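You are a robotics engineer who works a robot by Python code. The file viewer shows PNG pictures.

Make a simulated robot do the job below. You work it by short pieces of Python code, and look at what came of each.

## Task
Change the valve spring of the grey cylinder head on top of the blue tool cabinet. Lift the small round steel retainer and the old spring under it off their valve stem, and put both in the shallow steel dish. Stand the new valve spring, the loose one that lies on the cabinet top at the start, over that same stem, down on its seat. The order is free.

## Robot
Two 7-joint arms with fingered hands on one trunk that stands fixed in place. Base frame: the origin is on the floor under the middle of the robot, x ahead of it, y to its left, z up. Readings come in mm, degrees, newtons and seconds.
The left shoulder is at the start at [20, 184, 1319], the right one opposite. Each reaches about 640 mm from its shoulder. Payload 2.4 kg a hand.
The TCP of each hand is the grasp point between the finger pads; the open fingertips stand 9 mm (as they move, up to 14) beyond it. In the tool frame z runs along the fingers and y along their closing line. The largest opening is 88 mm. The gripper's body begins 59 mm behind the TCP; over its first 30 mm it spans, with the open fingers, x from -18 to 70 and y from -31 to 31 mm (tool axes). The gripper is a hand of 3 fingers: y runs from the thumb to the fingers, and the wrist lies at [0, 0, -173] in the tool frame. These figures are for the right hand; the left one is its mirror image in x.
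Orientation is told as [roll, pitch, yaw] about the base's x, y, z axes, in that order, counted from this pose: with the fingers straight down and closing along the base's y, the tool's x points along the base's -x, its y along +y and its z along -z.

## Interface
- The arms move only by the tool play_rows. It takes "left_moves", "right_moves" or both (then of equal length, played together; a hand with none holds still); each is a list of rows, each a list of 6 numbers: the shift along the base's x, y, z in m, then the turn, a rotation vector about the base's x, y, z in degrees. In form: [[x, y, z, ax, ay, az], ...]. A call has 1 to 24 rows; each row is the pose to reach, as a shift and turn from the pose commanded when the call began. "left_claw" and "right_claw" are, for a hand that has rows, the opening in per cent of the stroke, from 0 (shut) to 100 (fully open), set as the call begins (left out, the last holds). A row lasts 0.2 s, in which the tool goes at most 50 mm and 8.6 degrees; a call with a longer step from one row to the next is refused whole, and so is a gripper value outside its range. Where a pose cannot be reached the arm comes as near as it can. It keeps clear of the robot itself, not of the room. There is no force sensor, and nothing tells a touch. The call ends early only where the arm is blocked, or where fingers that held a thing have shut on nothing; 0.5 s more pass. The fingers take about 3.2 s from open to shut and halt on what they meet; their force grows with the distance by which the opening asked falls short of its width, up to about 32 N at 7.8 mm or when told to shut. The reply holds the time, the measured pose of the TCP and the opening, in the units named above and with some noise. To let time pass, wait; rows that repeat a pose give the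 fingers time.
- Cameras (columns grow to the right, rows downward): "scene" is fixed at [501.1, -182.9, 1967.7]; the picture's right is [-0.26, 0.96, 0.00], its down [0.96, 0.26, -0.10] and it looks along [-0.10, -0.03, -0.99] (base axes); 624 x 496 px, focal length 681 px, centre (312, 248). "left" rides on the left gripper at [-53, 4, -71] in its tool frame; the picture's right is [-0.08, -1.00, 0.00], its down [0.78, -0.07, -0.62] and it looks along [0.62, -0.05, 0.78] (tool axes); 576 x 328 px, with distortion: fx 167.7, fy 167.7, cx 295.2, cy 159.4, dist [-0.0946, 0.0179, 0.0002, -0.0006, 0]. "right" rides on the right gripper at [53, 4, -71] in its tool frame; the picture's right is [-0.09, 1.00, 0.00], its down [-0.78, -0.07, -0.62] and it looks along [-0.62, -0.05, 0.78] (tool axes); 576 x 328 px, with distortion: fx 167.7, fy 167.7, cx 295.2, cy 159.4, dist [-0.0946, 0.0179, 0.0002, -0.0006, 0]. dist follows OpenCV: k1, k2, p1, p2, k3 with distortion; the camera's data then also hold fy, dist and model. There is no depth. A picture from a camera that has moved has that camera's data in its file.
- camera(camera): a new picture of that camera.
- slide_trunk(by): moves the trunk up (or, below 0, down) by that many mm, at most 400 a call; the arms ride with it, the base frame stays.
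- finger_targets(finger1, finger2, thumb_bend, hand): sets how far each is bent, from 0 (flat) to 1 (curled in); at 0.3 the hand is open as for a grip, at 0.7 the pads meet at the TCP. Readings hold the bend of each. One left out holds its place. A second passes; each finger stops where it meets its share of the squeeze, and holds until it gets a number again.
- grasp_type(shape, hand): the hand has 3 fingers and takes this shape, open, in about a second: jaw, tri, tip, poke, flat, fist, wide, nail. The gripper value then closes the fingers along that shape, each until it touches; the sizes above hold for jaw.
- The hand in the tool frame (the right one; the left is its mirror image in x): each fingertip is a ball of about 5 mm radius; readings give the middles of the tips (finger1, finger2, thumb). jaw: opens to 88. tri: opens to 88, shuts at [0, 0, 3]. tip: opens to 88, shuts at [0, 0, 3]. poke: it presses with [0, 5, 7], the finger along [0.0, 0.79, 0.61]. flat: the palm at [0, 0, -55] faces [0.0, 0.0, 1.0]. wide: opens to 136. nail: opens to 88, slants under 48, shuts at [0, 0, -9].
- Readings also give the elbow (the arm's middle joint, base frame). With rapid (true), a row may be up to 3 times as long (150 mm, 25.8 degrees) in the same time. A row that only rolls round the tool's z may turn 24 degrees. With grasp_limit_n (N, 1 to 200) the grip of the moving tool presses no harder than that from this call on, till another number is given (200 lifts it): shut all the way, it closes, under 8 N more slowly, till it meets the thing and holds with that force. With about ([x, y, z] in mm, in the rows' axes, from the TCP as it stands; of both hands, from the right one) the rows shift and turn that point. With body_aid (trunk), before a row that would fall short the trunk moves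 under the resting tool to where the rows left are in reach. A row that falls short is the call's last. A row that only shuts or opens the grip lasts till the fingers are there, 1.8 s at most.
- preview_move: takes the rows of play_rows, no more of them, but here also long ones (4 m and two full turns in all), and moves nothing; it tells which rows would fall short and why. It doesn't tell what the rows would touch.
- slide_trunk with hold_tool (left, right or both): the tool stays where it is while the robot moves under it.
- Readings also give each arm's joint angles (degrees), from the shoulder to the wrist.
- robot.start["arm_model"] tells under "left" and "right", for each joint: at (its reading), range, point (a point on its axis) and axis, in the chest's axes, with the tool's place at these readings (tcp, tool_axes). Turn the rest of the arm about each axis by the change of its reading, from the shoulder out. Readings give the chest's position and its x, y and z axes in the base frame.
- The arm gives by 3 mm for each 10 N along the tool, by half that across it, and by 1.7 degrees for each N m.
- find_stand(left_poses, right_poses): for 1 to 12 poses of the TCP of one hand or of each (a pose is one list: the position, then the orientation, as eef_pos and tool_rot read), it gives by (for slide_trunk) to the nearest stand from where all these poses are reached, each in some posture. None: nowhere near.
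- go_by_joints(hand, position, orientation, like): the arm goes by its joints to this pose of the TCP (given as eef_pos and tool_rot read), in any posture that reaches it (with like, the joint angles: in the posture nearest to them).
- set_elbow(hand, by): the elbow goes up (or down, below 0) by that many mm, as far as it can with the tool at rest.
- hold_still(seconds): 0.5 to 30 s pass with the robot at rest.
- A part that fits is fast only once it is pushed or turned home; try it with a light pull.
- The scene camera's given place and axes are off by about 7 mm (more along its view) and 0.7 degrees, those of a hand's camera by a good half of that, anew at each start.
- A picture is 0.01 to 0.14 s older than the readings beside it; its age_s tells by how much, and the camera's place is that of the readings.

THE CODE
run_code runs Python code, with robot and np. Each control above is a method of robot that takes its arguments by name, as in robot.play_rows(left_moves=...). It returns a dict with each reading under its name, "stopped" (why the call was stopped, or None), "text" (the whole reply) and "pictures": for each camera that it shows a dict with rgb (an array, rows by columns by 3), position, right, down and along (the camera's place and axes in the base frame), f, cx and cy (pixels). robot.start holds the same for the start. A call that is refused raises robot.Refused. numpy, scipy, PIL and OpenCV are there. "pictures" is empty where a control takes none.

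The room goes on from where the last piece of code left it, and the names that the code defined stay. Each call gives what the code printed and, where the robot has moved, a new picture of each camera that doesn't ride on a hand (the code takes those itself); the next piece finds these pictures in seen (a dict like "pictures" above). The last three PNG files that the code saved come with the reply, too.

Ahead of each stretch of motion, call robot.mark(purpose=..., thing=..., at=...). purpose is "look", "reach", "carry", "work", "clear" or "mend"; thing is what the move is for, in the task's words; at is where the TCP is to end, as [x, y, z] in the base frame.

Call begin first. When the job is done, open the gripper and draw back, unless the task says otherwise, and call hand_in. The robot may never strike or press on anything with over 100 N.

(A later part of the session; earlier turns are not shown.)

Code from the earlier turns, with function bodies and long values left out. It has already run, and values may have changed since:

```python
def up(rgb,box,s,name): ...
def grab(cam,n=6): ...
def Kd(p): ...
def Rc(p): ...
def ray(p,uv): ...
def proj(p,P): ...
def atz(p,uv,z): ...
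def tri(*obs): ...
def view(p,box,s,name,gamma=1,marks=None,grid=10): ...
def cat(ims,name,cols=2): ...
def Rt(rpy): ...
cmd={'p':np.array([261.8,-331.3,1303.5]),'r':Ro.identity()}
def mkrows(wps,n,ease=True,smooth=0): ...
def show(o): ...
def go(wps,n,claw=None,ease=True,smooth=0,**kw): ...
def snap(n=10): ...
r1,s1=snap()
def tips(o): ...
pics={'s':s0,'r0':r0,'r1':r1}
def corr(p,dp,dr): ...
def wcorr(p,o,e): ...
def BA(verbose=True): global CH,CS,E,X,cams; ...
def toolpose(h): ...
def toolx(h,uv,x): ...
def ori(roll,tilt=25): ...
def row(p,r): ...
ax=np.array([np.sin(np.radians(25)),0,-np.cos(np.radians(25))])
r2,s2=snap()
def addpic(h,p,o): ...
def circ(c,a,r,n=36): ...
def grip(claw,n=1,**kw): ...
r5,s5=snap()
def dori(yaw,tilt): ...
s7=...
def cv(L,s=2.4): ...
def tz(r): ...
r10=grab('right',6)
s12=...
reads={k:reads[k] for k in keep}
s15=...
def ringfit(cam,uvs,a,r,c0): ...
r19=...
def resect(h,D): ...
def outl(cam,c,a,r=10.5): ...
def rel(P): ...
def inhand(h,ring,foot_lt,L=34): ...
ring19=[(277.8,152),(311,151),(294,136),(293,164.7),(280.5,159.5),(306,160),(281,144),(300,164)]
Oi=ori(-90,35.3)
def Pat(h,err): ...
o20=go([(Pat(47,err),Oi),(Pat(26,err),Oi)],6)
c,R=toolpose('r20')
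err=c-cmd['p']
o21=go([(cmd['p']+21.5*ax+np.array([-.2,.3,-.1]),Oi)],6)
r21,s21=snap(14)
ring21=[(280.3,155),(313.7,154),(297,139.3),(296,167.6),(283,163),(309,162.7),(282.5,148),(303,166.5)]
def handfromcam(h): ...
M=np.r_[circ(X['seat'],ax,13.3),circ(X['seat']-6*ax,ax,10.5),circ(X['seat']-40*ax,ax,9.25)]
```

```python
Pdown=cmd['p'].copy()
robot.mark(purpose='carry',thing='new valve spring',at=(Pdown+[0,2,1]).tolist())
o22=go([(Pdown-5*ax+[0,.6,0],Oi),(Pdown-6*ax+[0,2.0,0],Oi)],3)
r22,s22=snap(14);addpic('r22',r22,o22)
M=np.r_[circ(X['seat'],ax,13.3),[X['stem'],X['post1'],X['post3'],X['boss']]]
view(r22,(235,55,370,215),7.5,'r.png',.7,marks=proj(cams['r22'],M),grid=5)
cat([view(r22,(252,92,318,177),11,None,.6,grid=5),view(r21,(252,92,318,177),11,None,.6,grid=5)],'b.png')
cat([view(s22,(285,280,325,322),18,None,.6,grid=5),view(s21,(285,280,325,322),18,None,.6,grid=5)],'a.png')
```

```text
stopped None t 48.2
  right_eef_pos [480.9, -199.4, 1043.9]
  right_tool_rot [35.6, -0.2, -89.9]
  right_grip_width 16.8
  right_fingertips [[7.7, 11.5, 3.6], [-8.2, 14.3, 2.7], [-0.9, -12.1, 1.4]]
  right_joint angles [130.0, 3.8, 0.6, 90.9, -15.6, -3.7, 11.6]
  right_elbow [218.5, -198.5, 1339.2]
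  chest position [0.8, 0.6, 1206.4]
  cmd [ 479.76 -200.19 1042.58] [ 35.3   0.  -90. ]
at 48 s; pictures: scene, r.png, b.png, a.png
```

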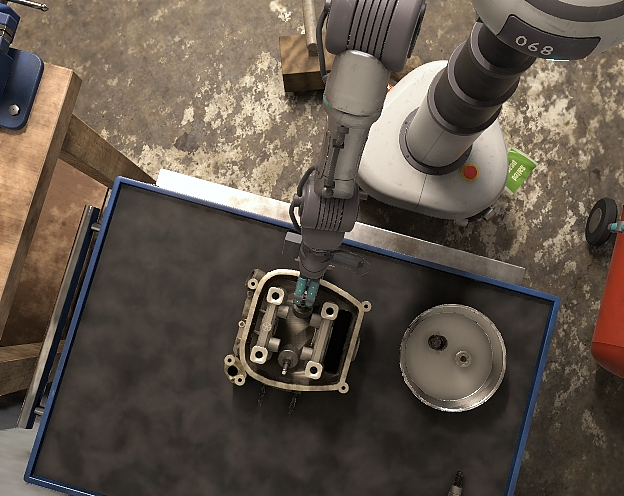

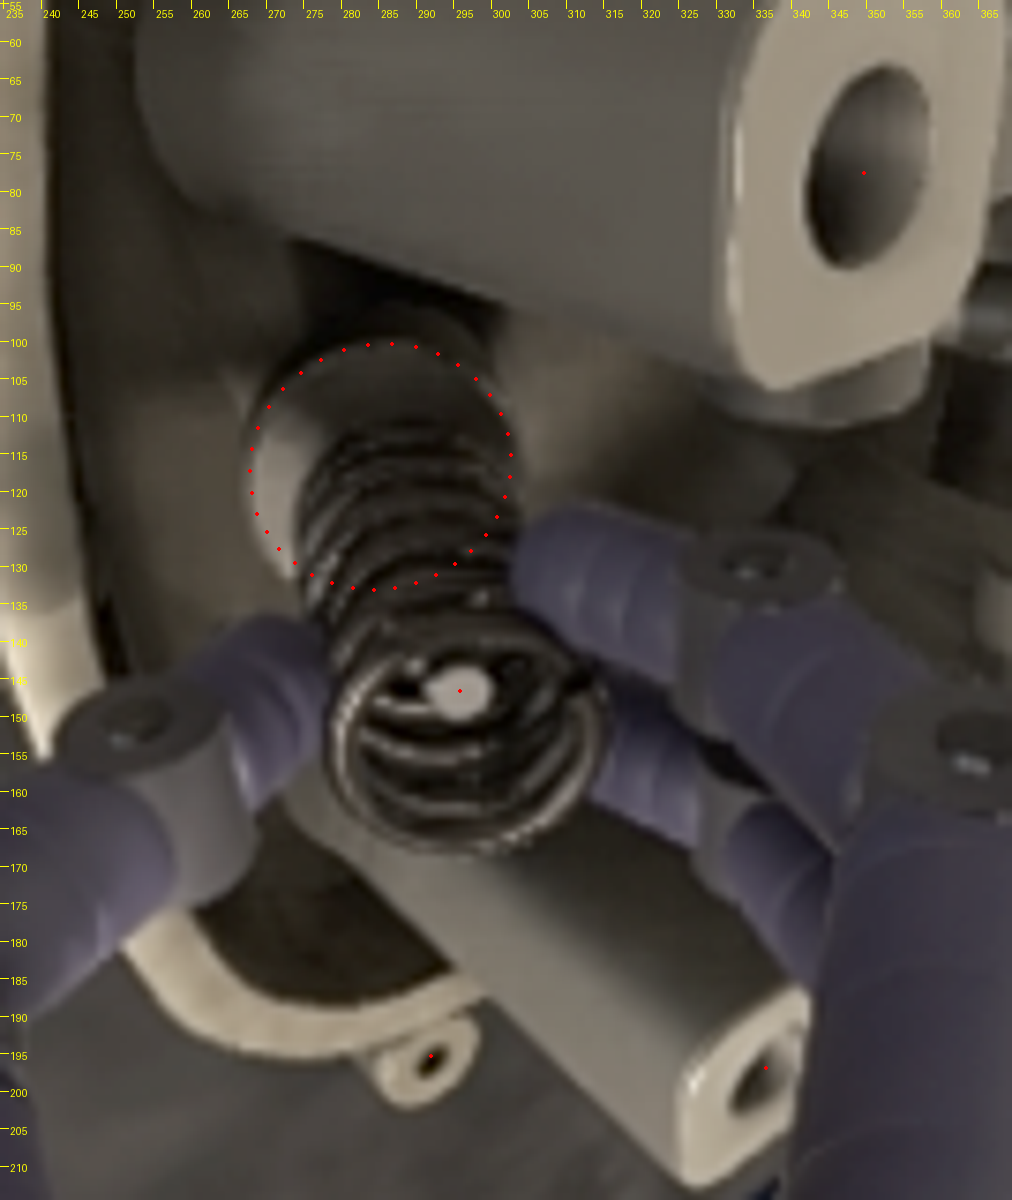

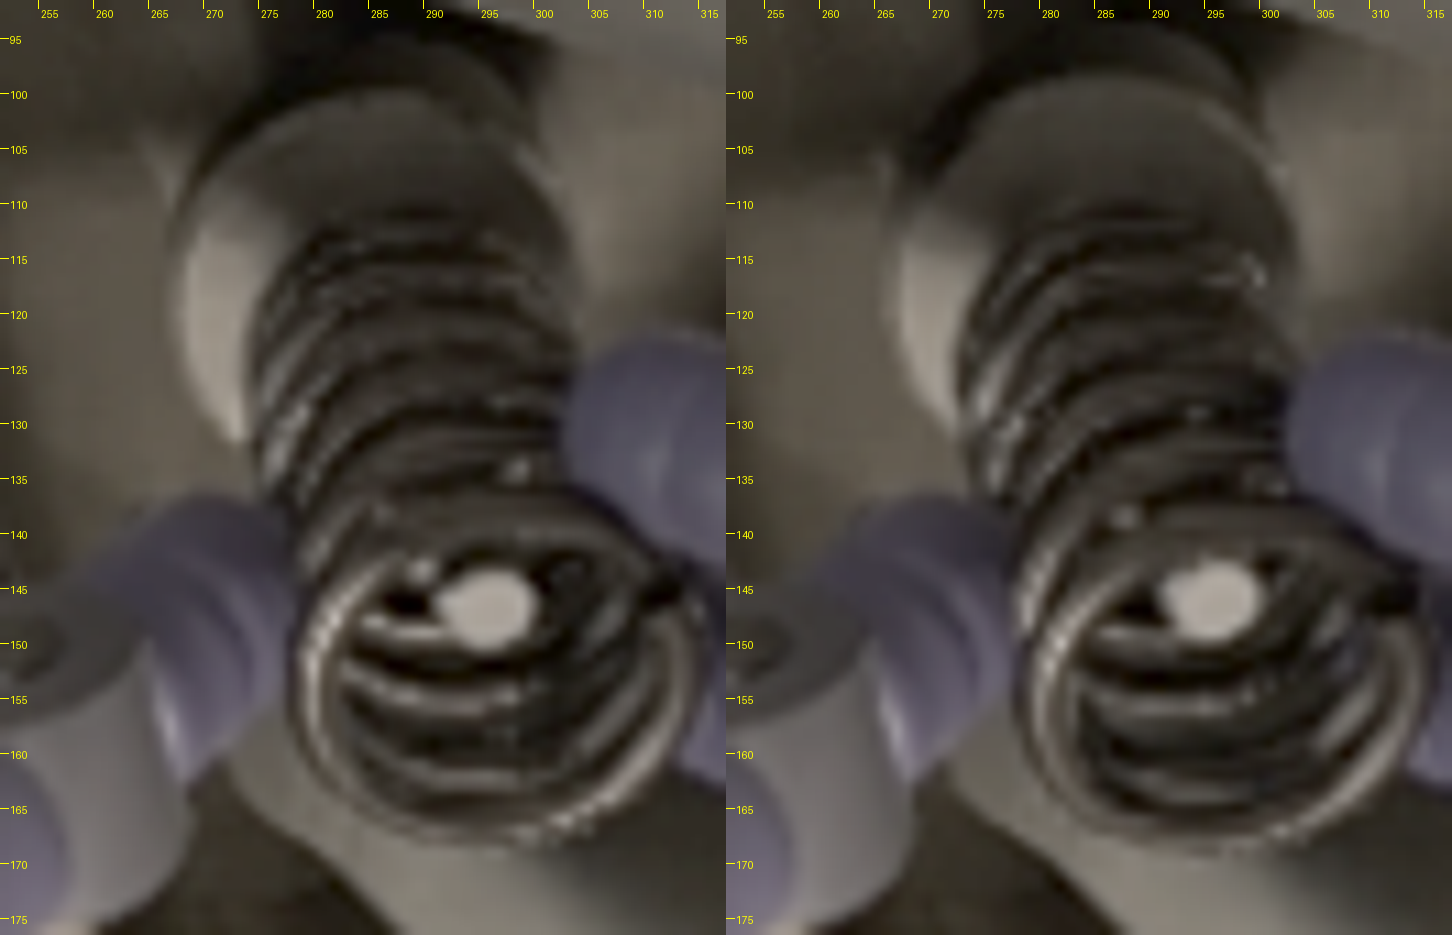

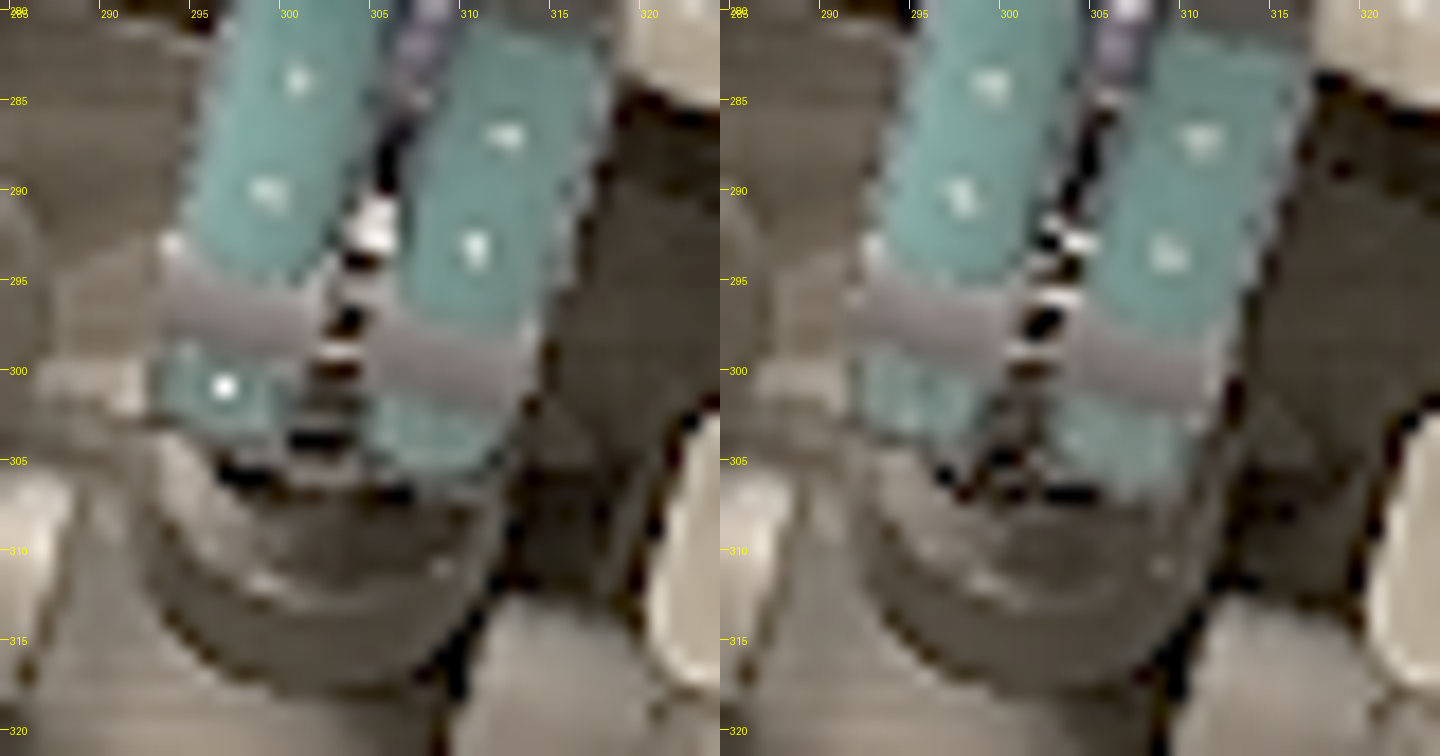

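```python
resect('r22',{'seat':(285.3,116.2),'post3':(350.3,76.7),'boss':(291.8,195.8),'post1':(336,198),'stem':(295.8,146.6)})
ring22=[(280,154),(313.7,153.5),(297,138.6),(296,167.3),(283,162.6),(309,162.4),(282.3,147),(303,166.2)]
t,ft=inhand('r22',ring22,(273.7,110.5))
print(rel(cams['r22']['position']))
ims=[]
for p in [s22,s21,s7,s15]:
    ims.append(view(p,(289,294,317,320),24,None,.6,grid=5,marks=proj(cams['s'],circ(X['seat']-6*ax,ax,10.5))))
cat(ims,'a.png')
# collar height on the bare seat
ims=[]
for h,r in [(0,7),(2,7),(3,7.3)]:
    ims.append(view(r19,(258,84,292,116),16,None,.8,marks=proj(cams['r19'],circ(X['seat']-h*ax,ax,r,24))))
for h,r in [(0,7),(2,7),(3,7.3)]:
    ims.append(view(s12,(286,288,320,320),16,None,.8,marks=proj(cams['s'],circ(X['seat']-h*ax,ax,r,24))))
cat(ims,'b.png',3)
```

```text
r22 pose corr [ 0.71 -0.7  -0.69 -0.14  0.13  0.06] res [-0.11  1.08  0.08 -0.18 -0.26 -0.23  0.56 -0.54 -0.33  0.03]
top [ 0.19  0.38 47.98] foot [ 0.89  0.14 13.99] [26.17 -0.44]
[ -9.65  53.21 117.59]
at 48 s; pictures: a.png, b.png
```

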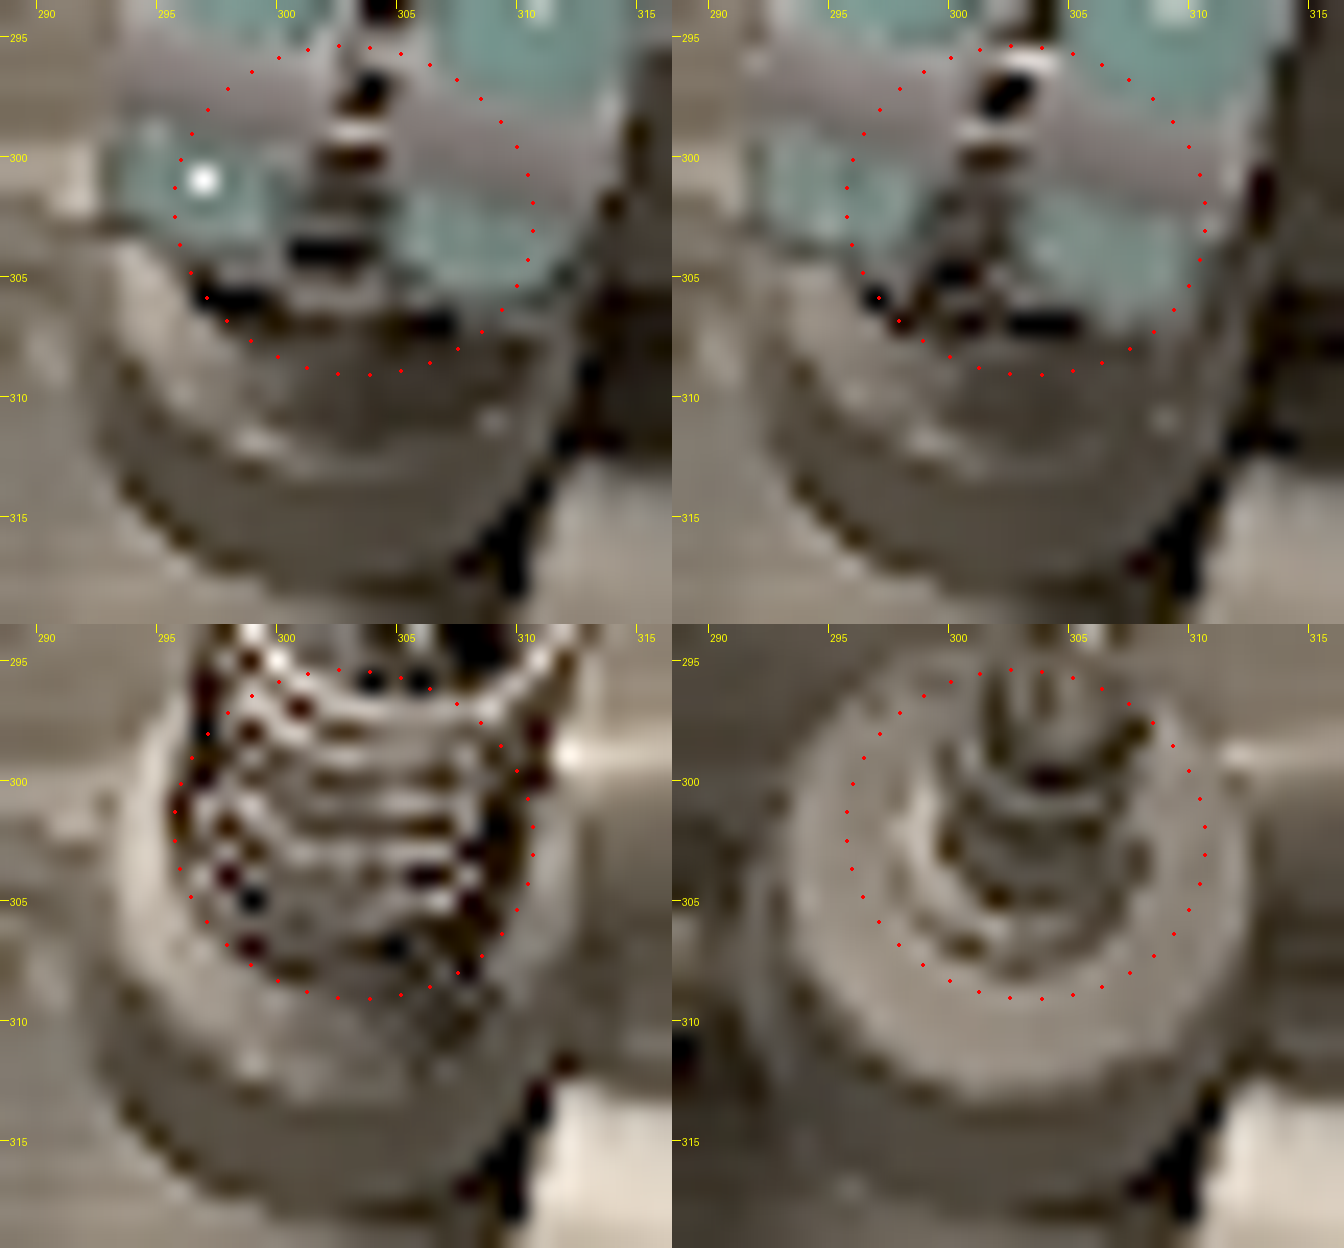

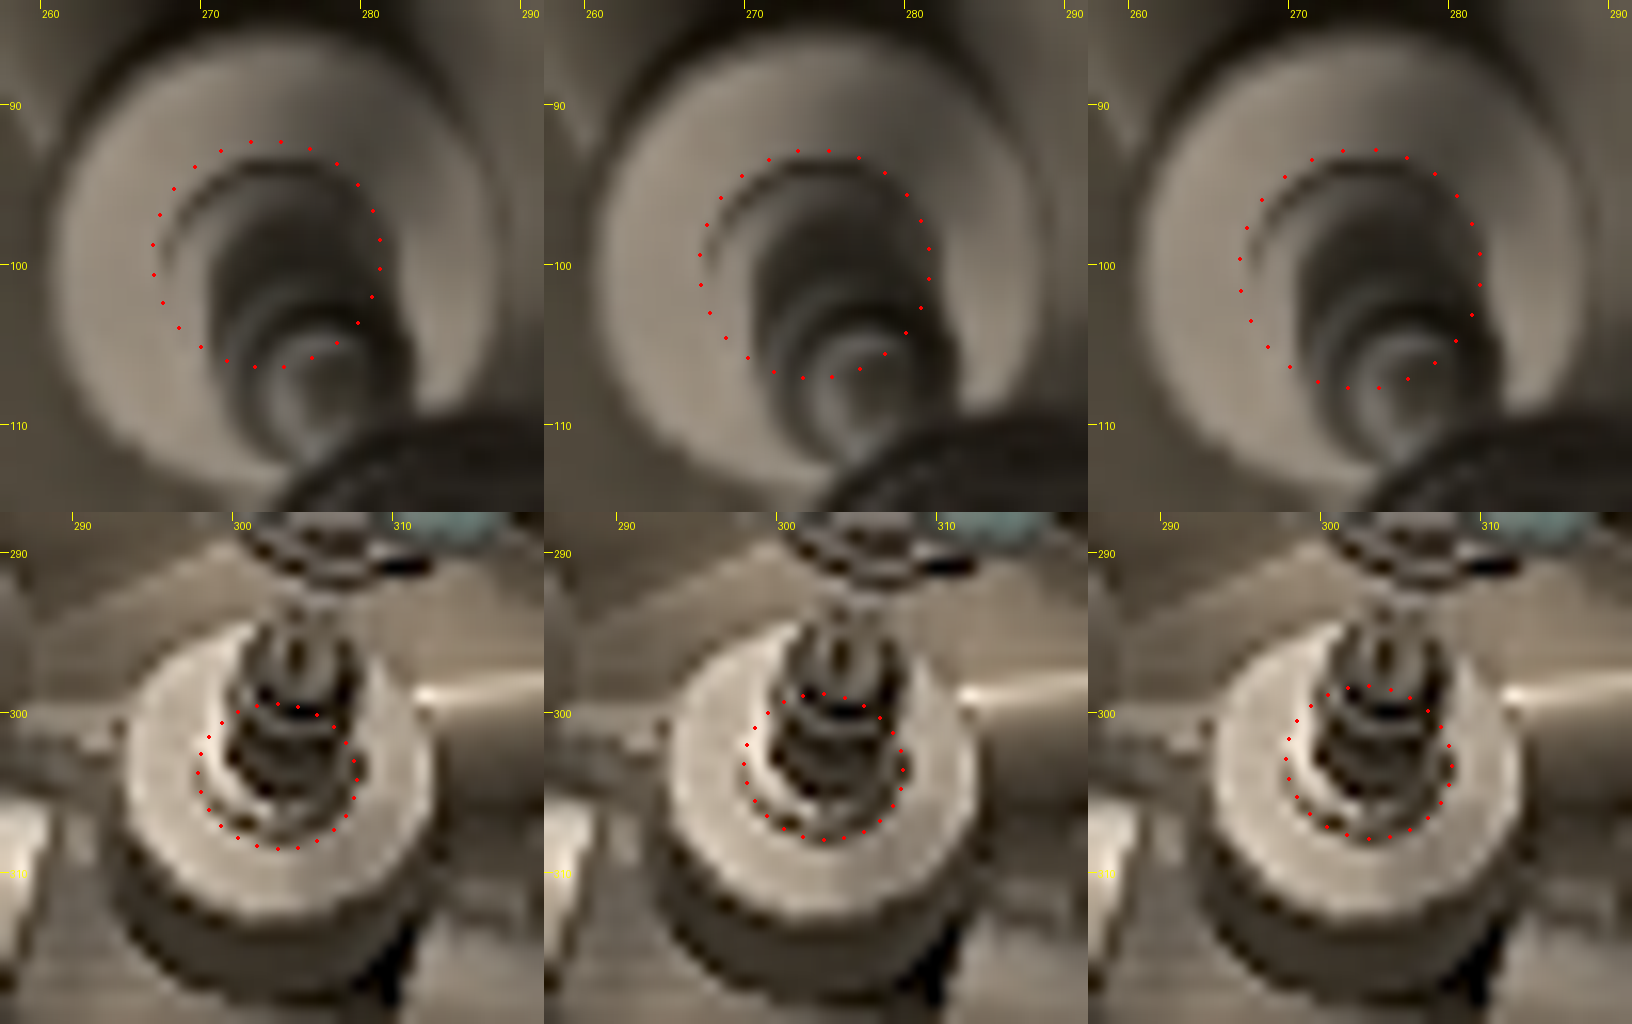

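```python
ex=np.array([-ax[2],0,ax[0]])
p0=cmd['p']+np.array([0,.8,0])-.7*ex
o23=go([(p0+.8*ax,Oi),(p0+6.5*ax,Oi)],4)
r23,s23=snap(14);addpic('r23',r23,o23)
M=np.r_[circ(X['seat'],ax,13.3),[X['stem'],X['post1'],X['post3'],X['boss']]]
view(r23,(235,55,370,215),7.5,'r.png',.7,marks=proj(cams['r23'],M),grid=5)
cat([view(r23,(252,92,318,177),11,None,.6,grid=5),view(r10,(252,92,318,177),11,None,.6,grid=5)],'b.png')
cat([view(p,(285,280,325,322),18,None,.6,grid=5,marks=proj(cams['s'],circ(X['seat']-6*ax,ax,10.5))) for p in [s23,s7]],'a.png')
```

```text
stopped None t 49.3
  right_eef_pos [481.8, -198.2, 1038.7]
  right_tool_rot [35.9, -0.2, -89.9]
  right_grip_width 16.5
  right_fingertips [[7.4, 12.6, 2.8], [-9.0, 15.2, 2.5], [-0.9, -12.1, 1.4]]
  right_joint angles [128.9, 3.5, 0.5, 90.3, -15.5, -2.9, 11.7]
  right_elbow [220.9, -198.1, 1336.3]
  chest position [0.3, 0.7, 1205.1]
  cmd [ 481.87 -199.39 1036.39] [ 35.3   0.  -90. ]
at 49 s; pictures: scene, r.png, b.png, a.png
```

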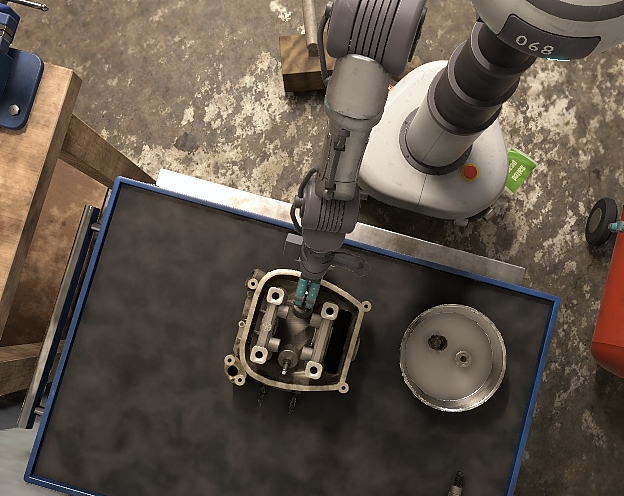

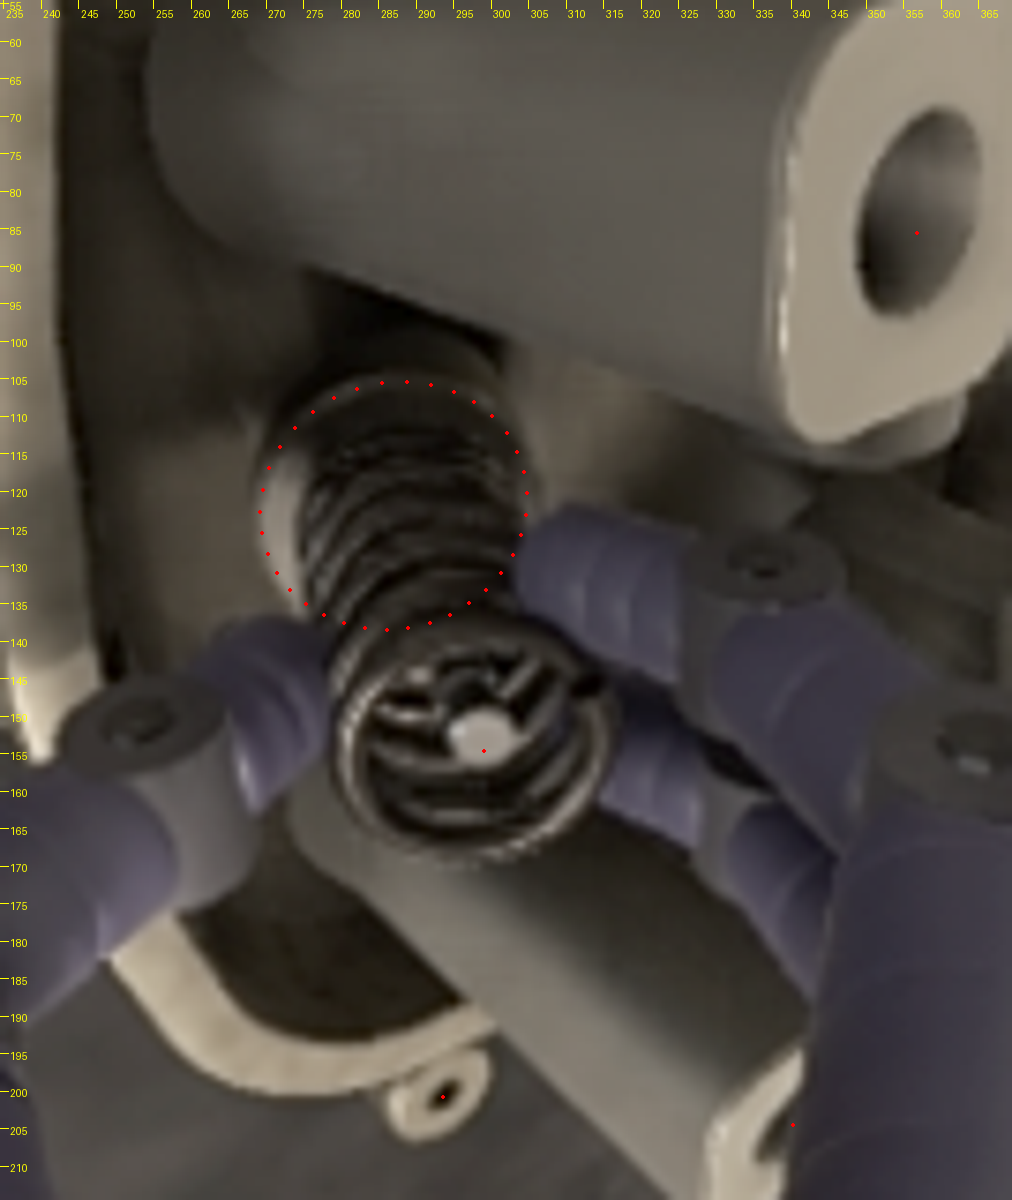

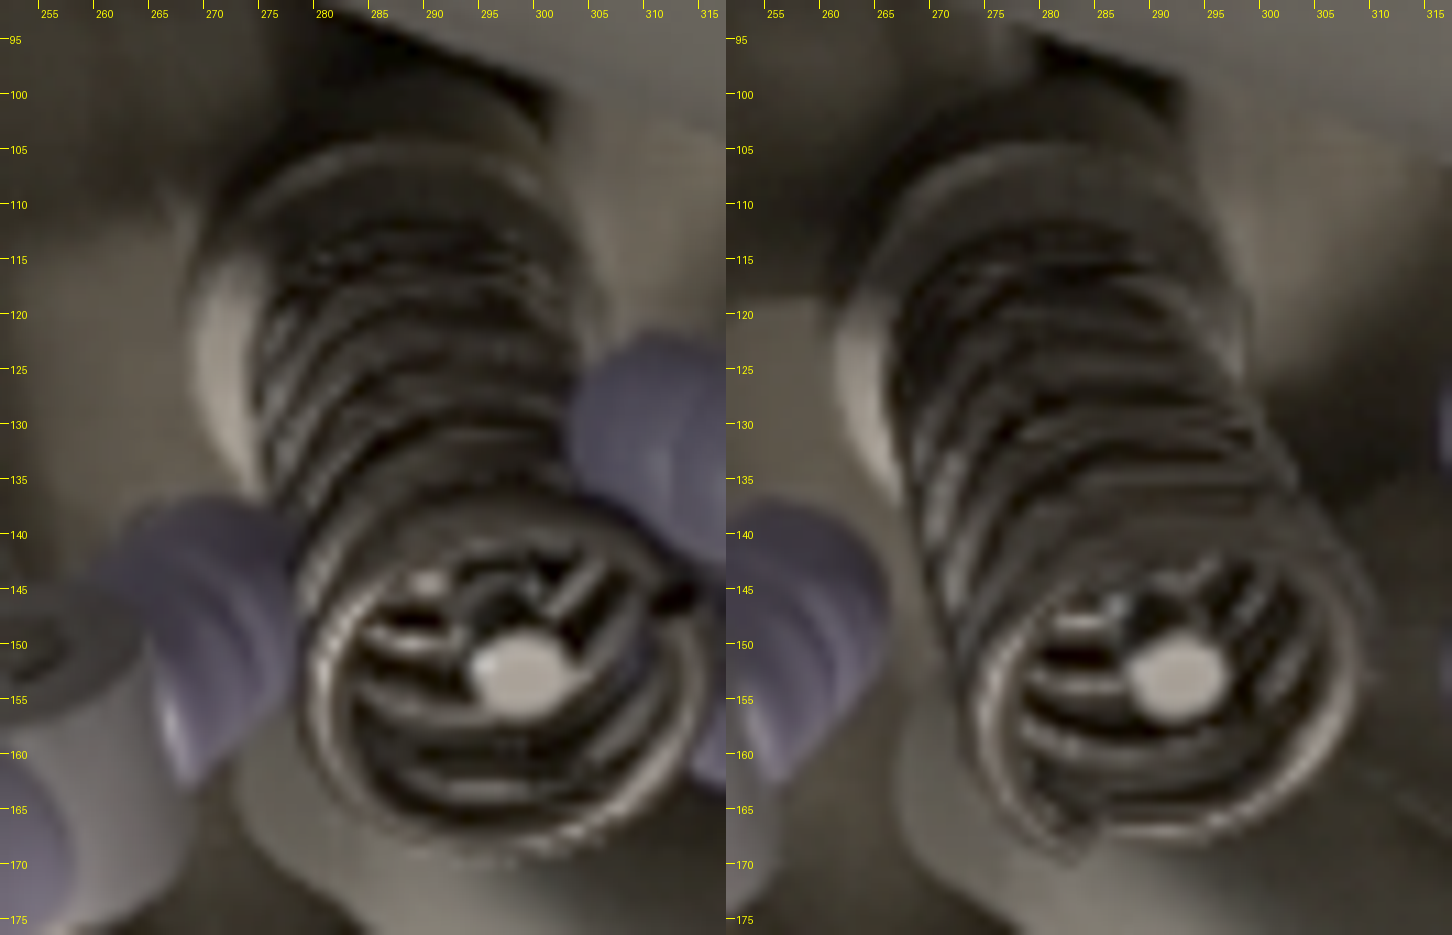

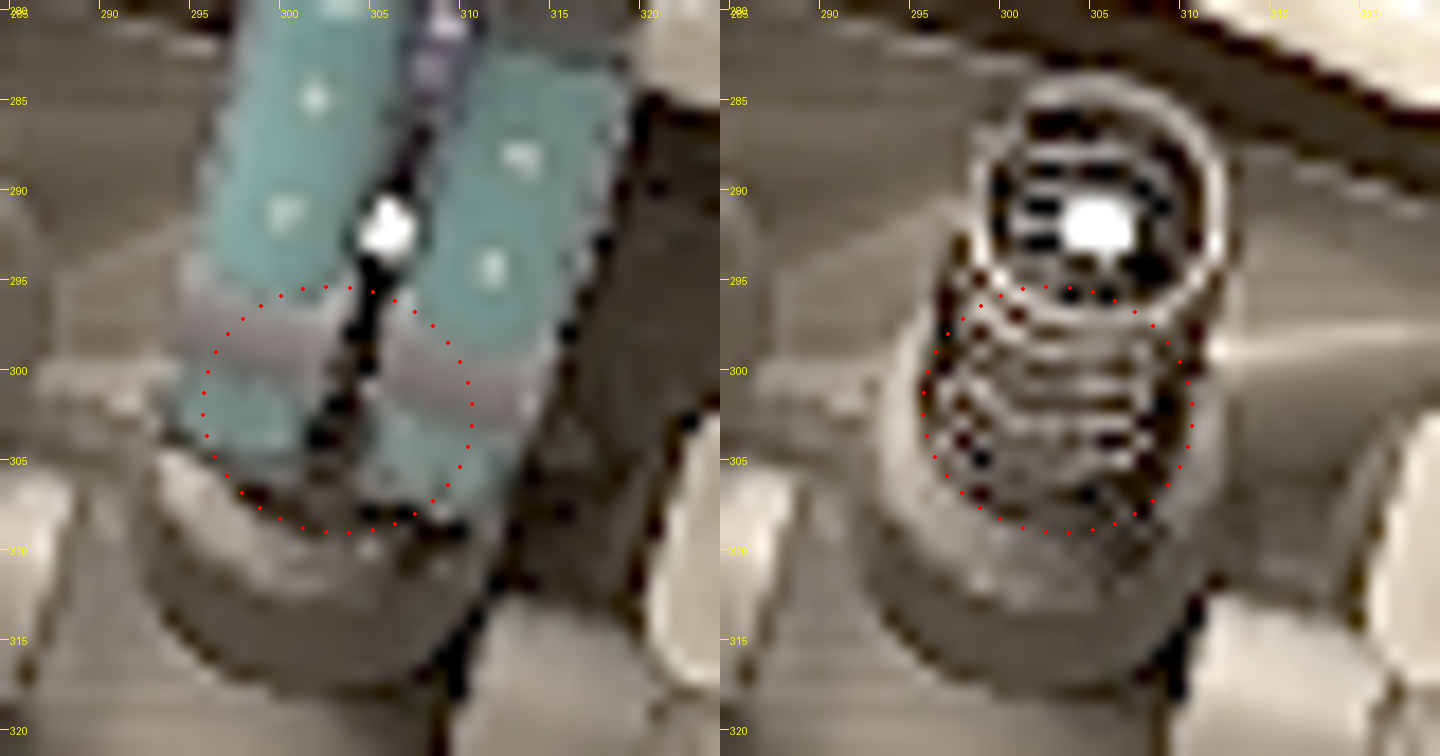

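```python
resect('r23',{'seat':(287,121.6),'post3':(357,82.8),'boss':(293.7,200.5),'stem':(298.8,152.8)})
ring23=[(280.8,154.5),(314.7,154),(298,139),(297,167.9),(283.7,163),(310,163),(283,147.5),(304,166.8)]
t,ft=inhand('r23',ring23,(274,110.8))
for h in ['r20','r21','r22','r23']: print(h,rel(cams[h]['position']))
print(o23['chest axes'],o22['chest axes'],o20['chest axes'])
```

```text
r23 pose corr [ 0.02 -1.03  0.01  0.07 -0.    0.01] res [ 0.12  0.07 -0.02 -0.08 -0.23 -0.35  0.07  0.3 ]
top [-0.48  2.28 44.59] foot [ 0.28  1.95 10.6 ] [26.28 -0.63]
r20 [ -8.79  52.34 132.54]
r21 [ -9.4   51.59 115.46]
r22 [ -9.65  53.21 117.59]
r23 [-11.06  54.66 113.28]
[[1.0, 0.0, 0.0004], [0.0, 1.0, -0.0004], [-0.0004, 0.0004, 1.0]] [[1.0, 0.0001, -0.0003], [-0.0001, 1.0, -0.0001], [0.0003, 0.0001, 1.0]] [[1.0, 0.0, -0.0003], [0.0, 1.0, -0.0001], [0.0003, 0.0001, 1.0]]
at 49 s; pictures: none, as the robot has not moved
```

```python
robot.mark(purpose='clear',thing='new valve spring',at=[425,-200,1150])
o24=grip(35,1)
r24,s24=snap(14);addpic('r24',r24,o24)
M=np.r_[circ(X['seat'],ax,13.3),[X['stem'],X['post1'],X['post3'],X['boss']]]
view(r24,(235,55,370,215),7.5,'r.png',.7,marks=proj(cams['r24'],M),grid=5)
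cat([view(r24,(252,92,322,177),11,None,.6,grid=5),view(r10,(246,92,316,177),11,None,.6,grid=5)],'b.png')
```

```text
stopped None t 50.8
  right_eef_pos [482.4, -199.0, 1036.3]
  right_tool_rot [35.2, 0.1, -89.9]
  right_grip_width 29.9
  right_fingertips [[8.5, 20.3, 2.9], [-8.3, 20.9, 2.8], [-0.5, -20.3, 3.2]]
  right_joint angles [128.5, 4.1, 1.0, 89.7, -15.6, -3.8, 11.5]
  right_elbow [221.8, -202.1, 1334.7]
  chest position [0.5, -0.3, 1205.1]
at 51 s; pictures: scene, r.png, b.png
```

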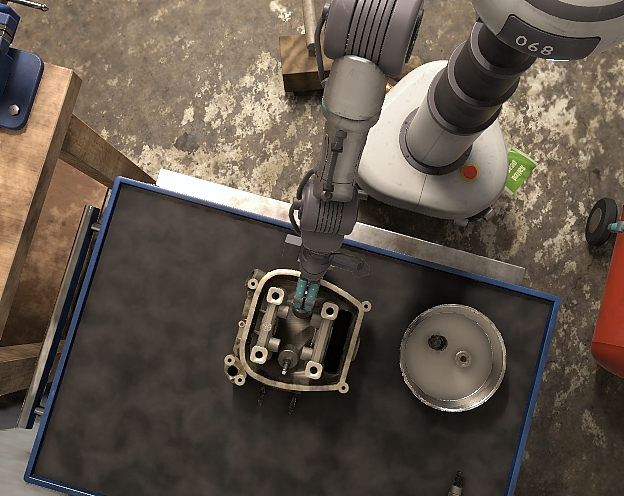

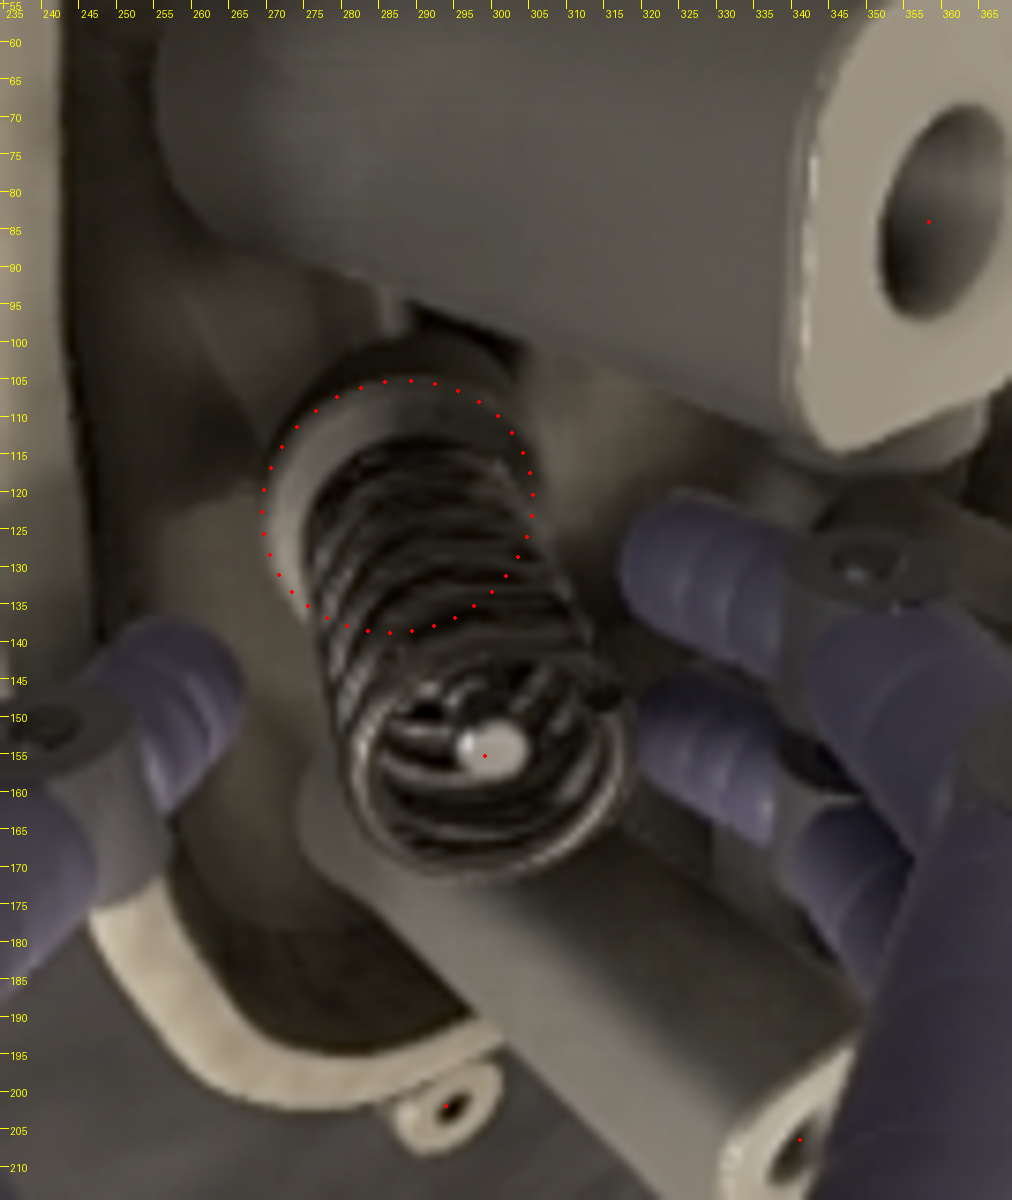

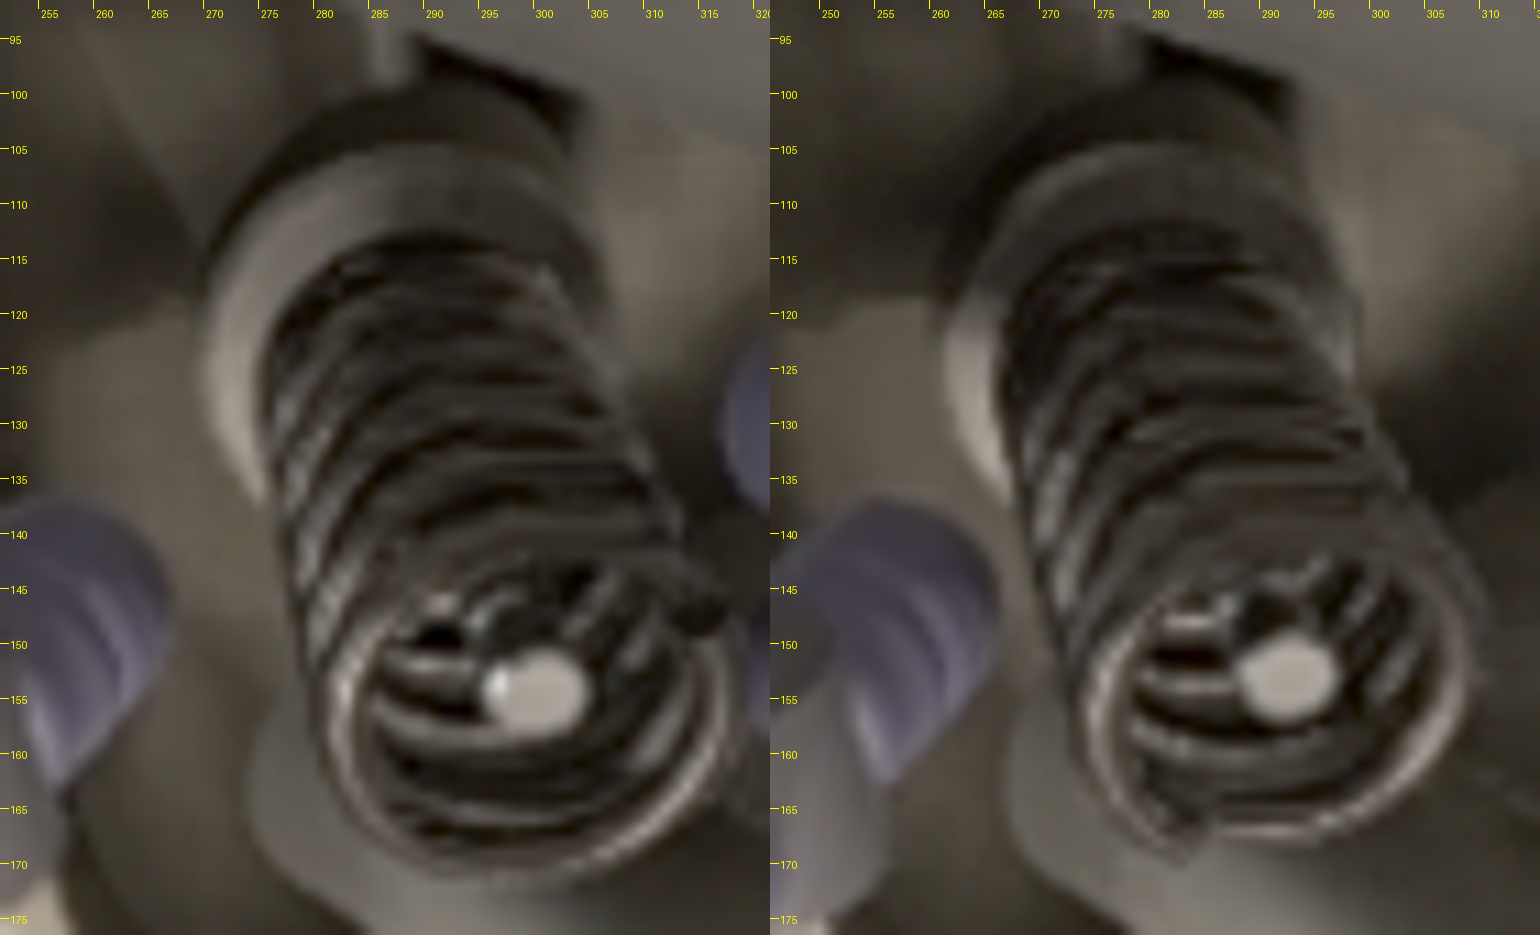

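```python
Pend=cmd['p']-100*ax+2*ex
robot.mark(purpose='clear',thing='new valve spring',at=Pend.tolist())
o25=go([(cmd['p']-8*ax+1.2*ex,Oi),(Pend,Oi)],8)
r25,s25=snap(20);addpic('r25',r25,o25)
M=np.r_[circ(X['seat']-6*ax,ax,10.5),circ(X['seat']-42*ax,ax,9.25)]
cat([view(p,(287,277,323,320),20,None,.7,grid=5,marks=proj(cams['s'],M)) for p in [s25,s7]],'a.png')
cat([view(r25,(250,70,300,125),15,None,.7,grid=5),view(r25,(250,70,300,125),15,None,.7,grid=5,marks=proj(cams['r25'],np.r_[M,circ(X['seat'],ax,13.3),[X['stem']]]))],'r.png')
view(s25,(200,230,540,496),3.6,'b.png',.8,grid=20)
```

```text
stopped None t 52.9
  right_eef_pos [441.4, -199.4, 1128.4]
  right_tool_rot [35.2, 0.1, -89.9]
  right_grip_width 31.3
  right_fingertips [[8.5, 20.3, 2.9], [-8.3, 20.9, 2.8], [-0.6, -20.6, 2.1]]
  right_joint angles [150.1, 5.5, 1.4, 102.4, -15.3, -12.9, 10.4]
  right_elbow [160.8, -208.6, 1400.6]
  chest position [0.5, -0.3, 1205.1]
  cmd [ 441.42 -199.39 1127.87] [ 35.3   0.  -90. ]
at 53 s; pictures: scene, a.png, r.png, b.png
```

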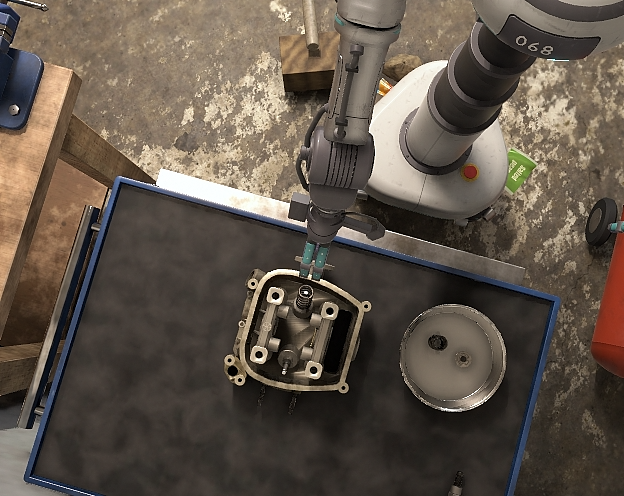

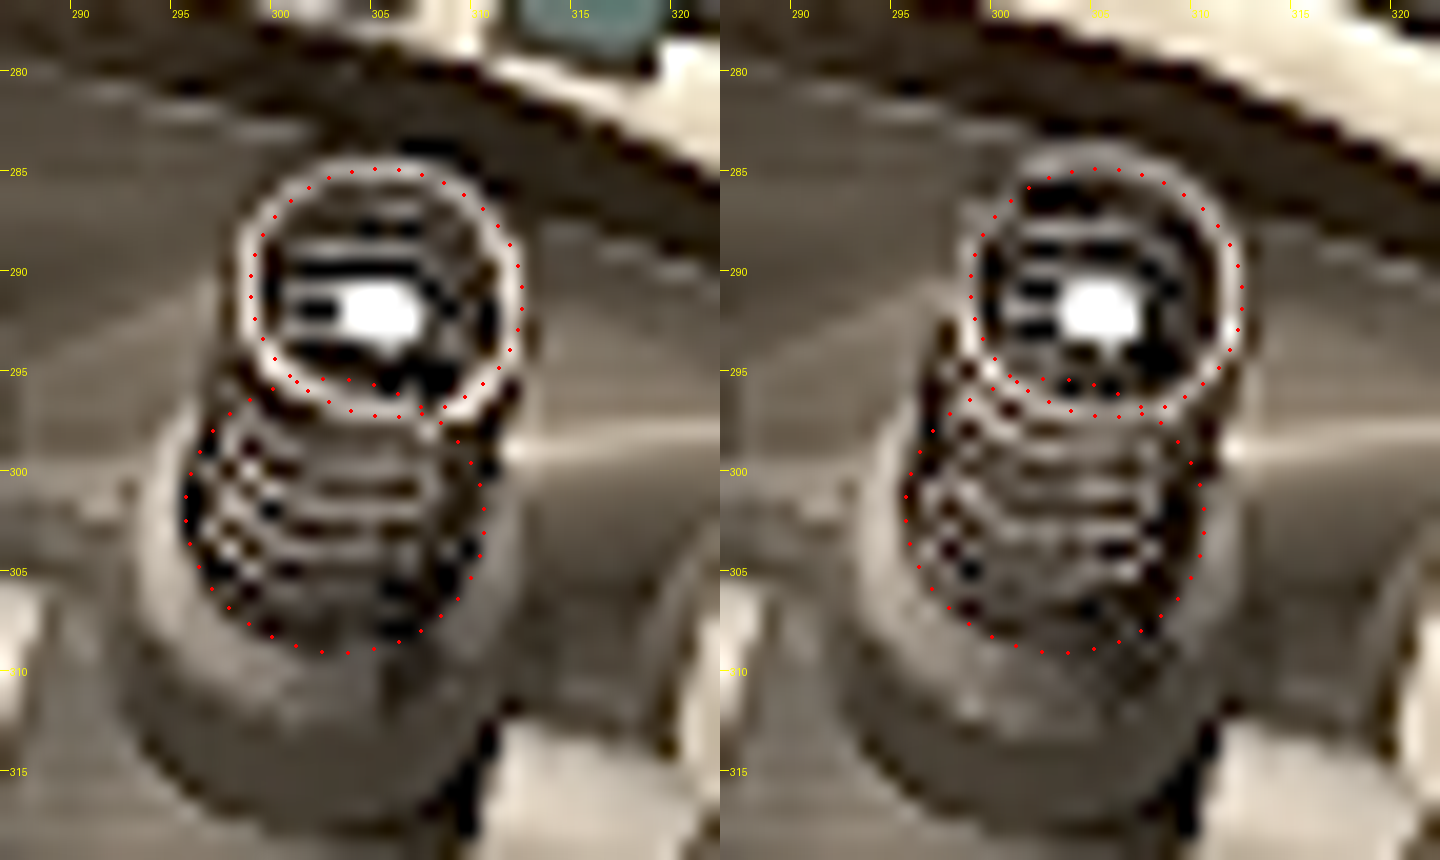

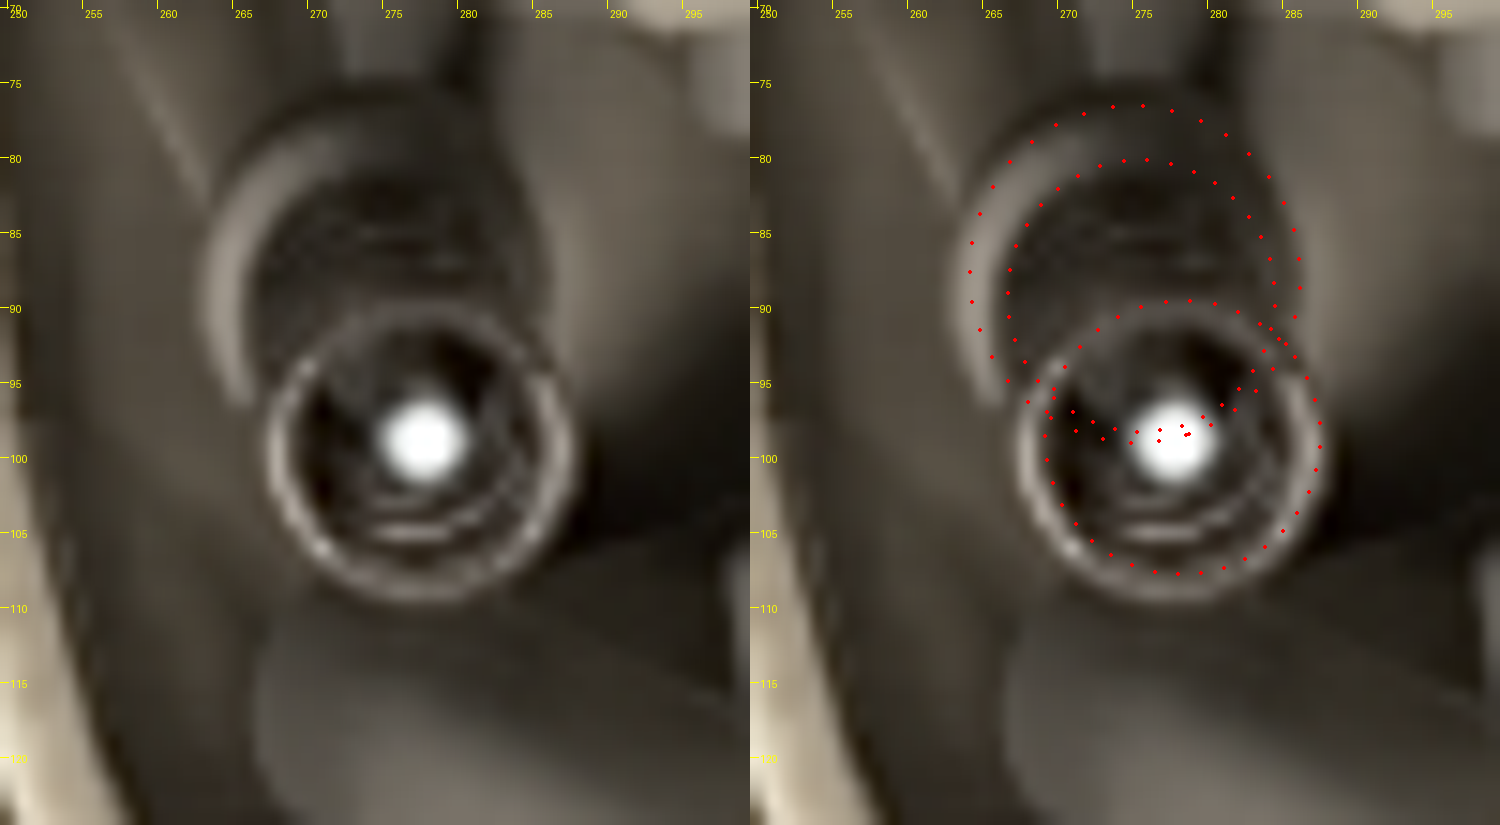

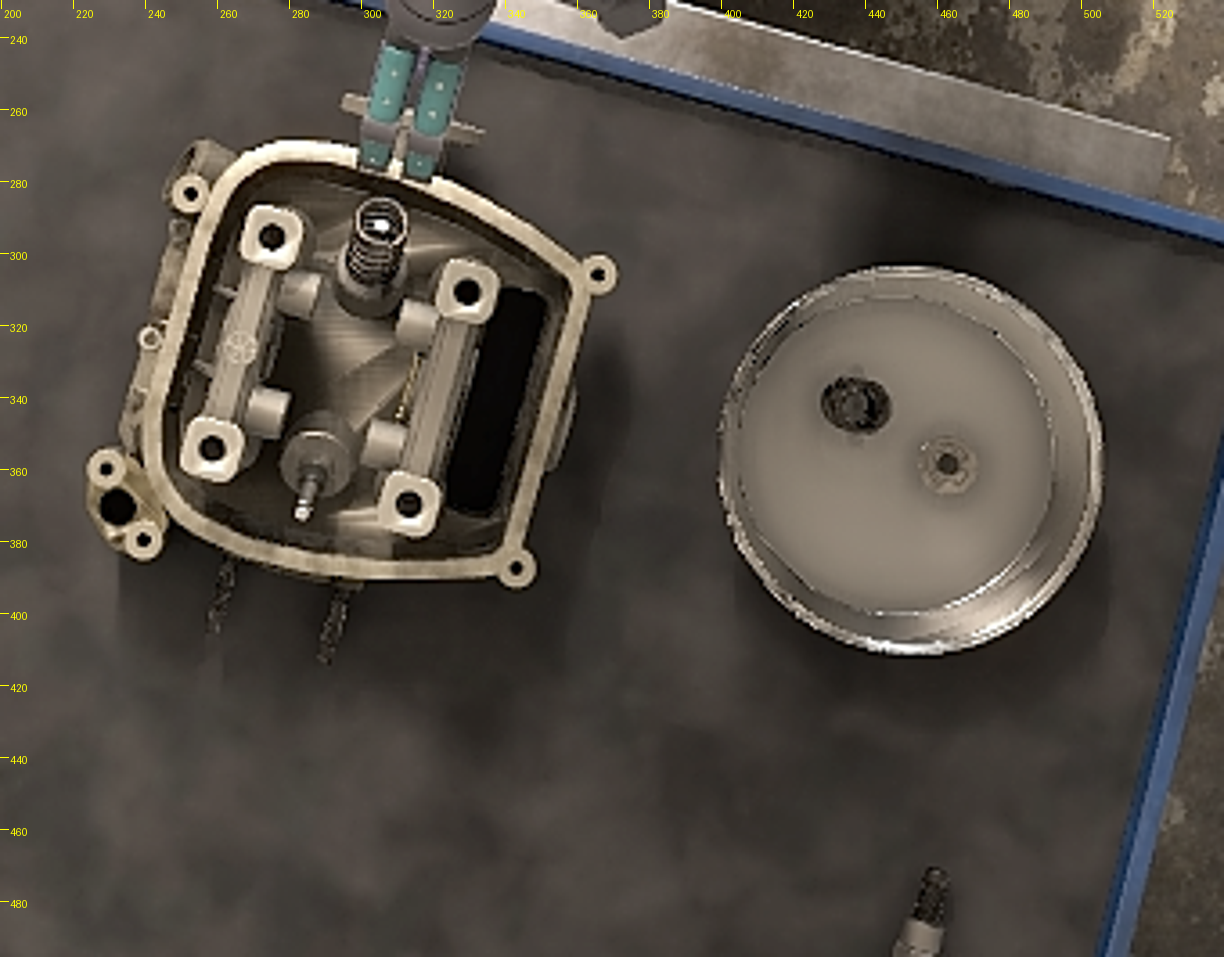

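Request:
hand_in()

```text
Handed in.
```

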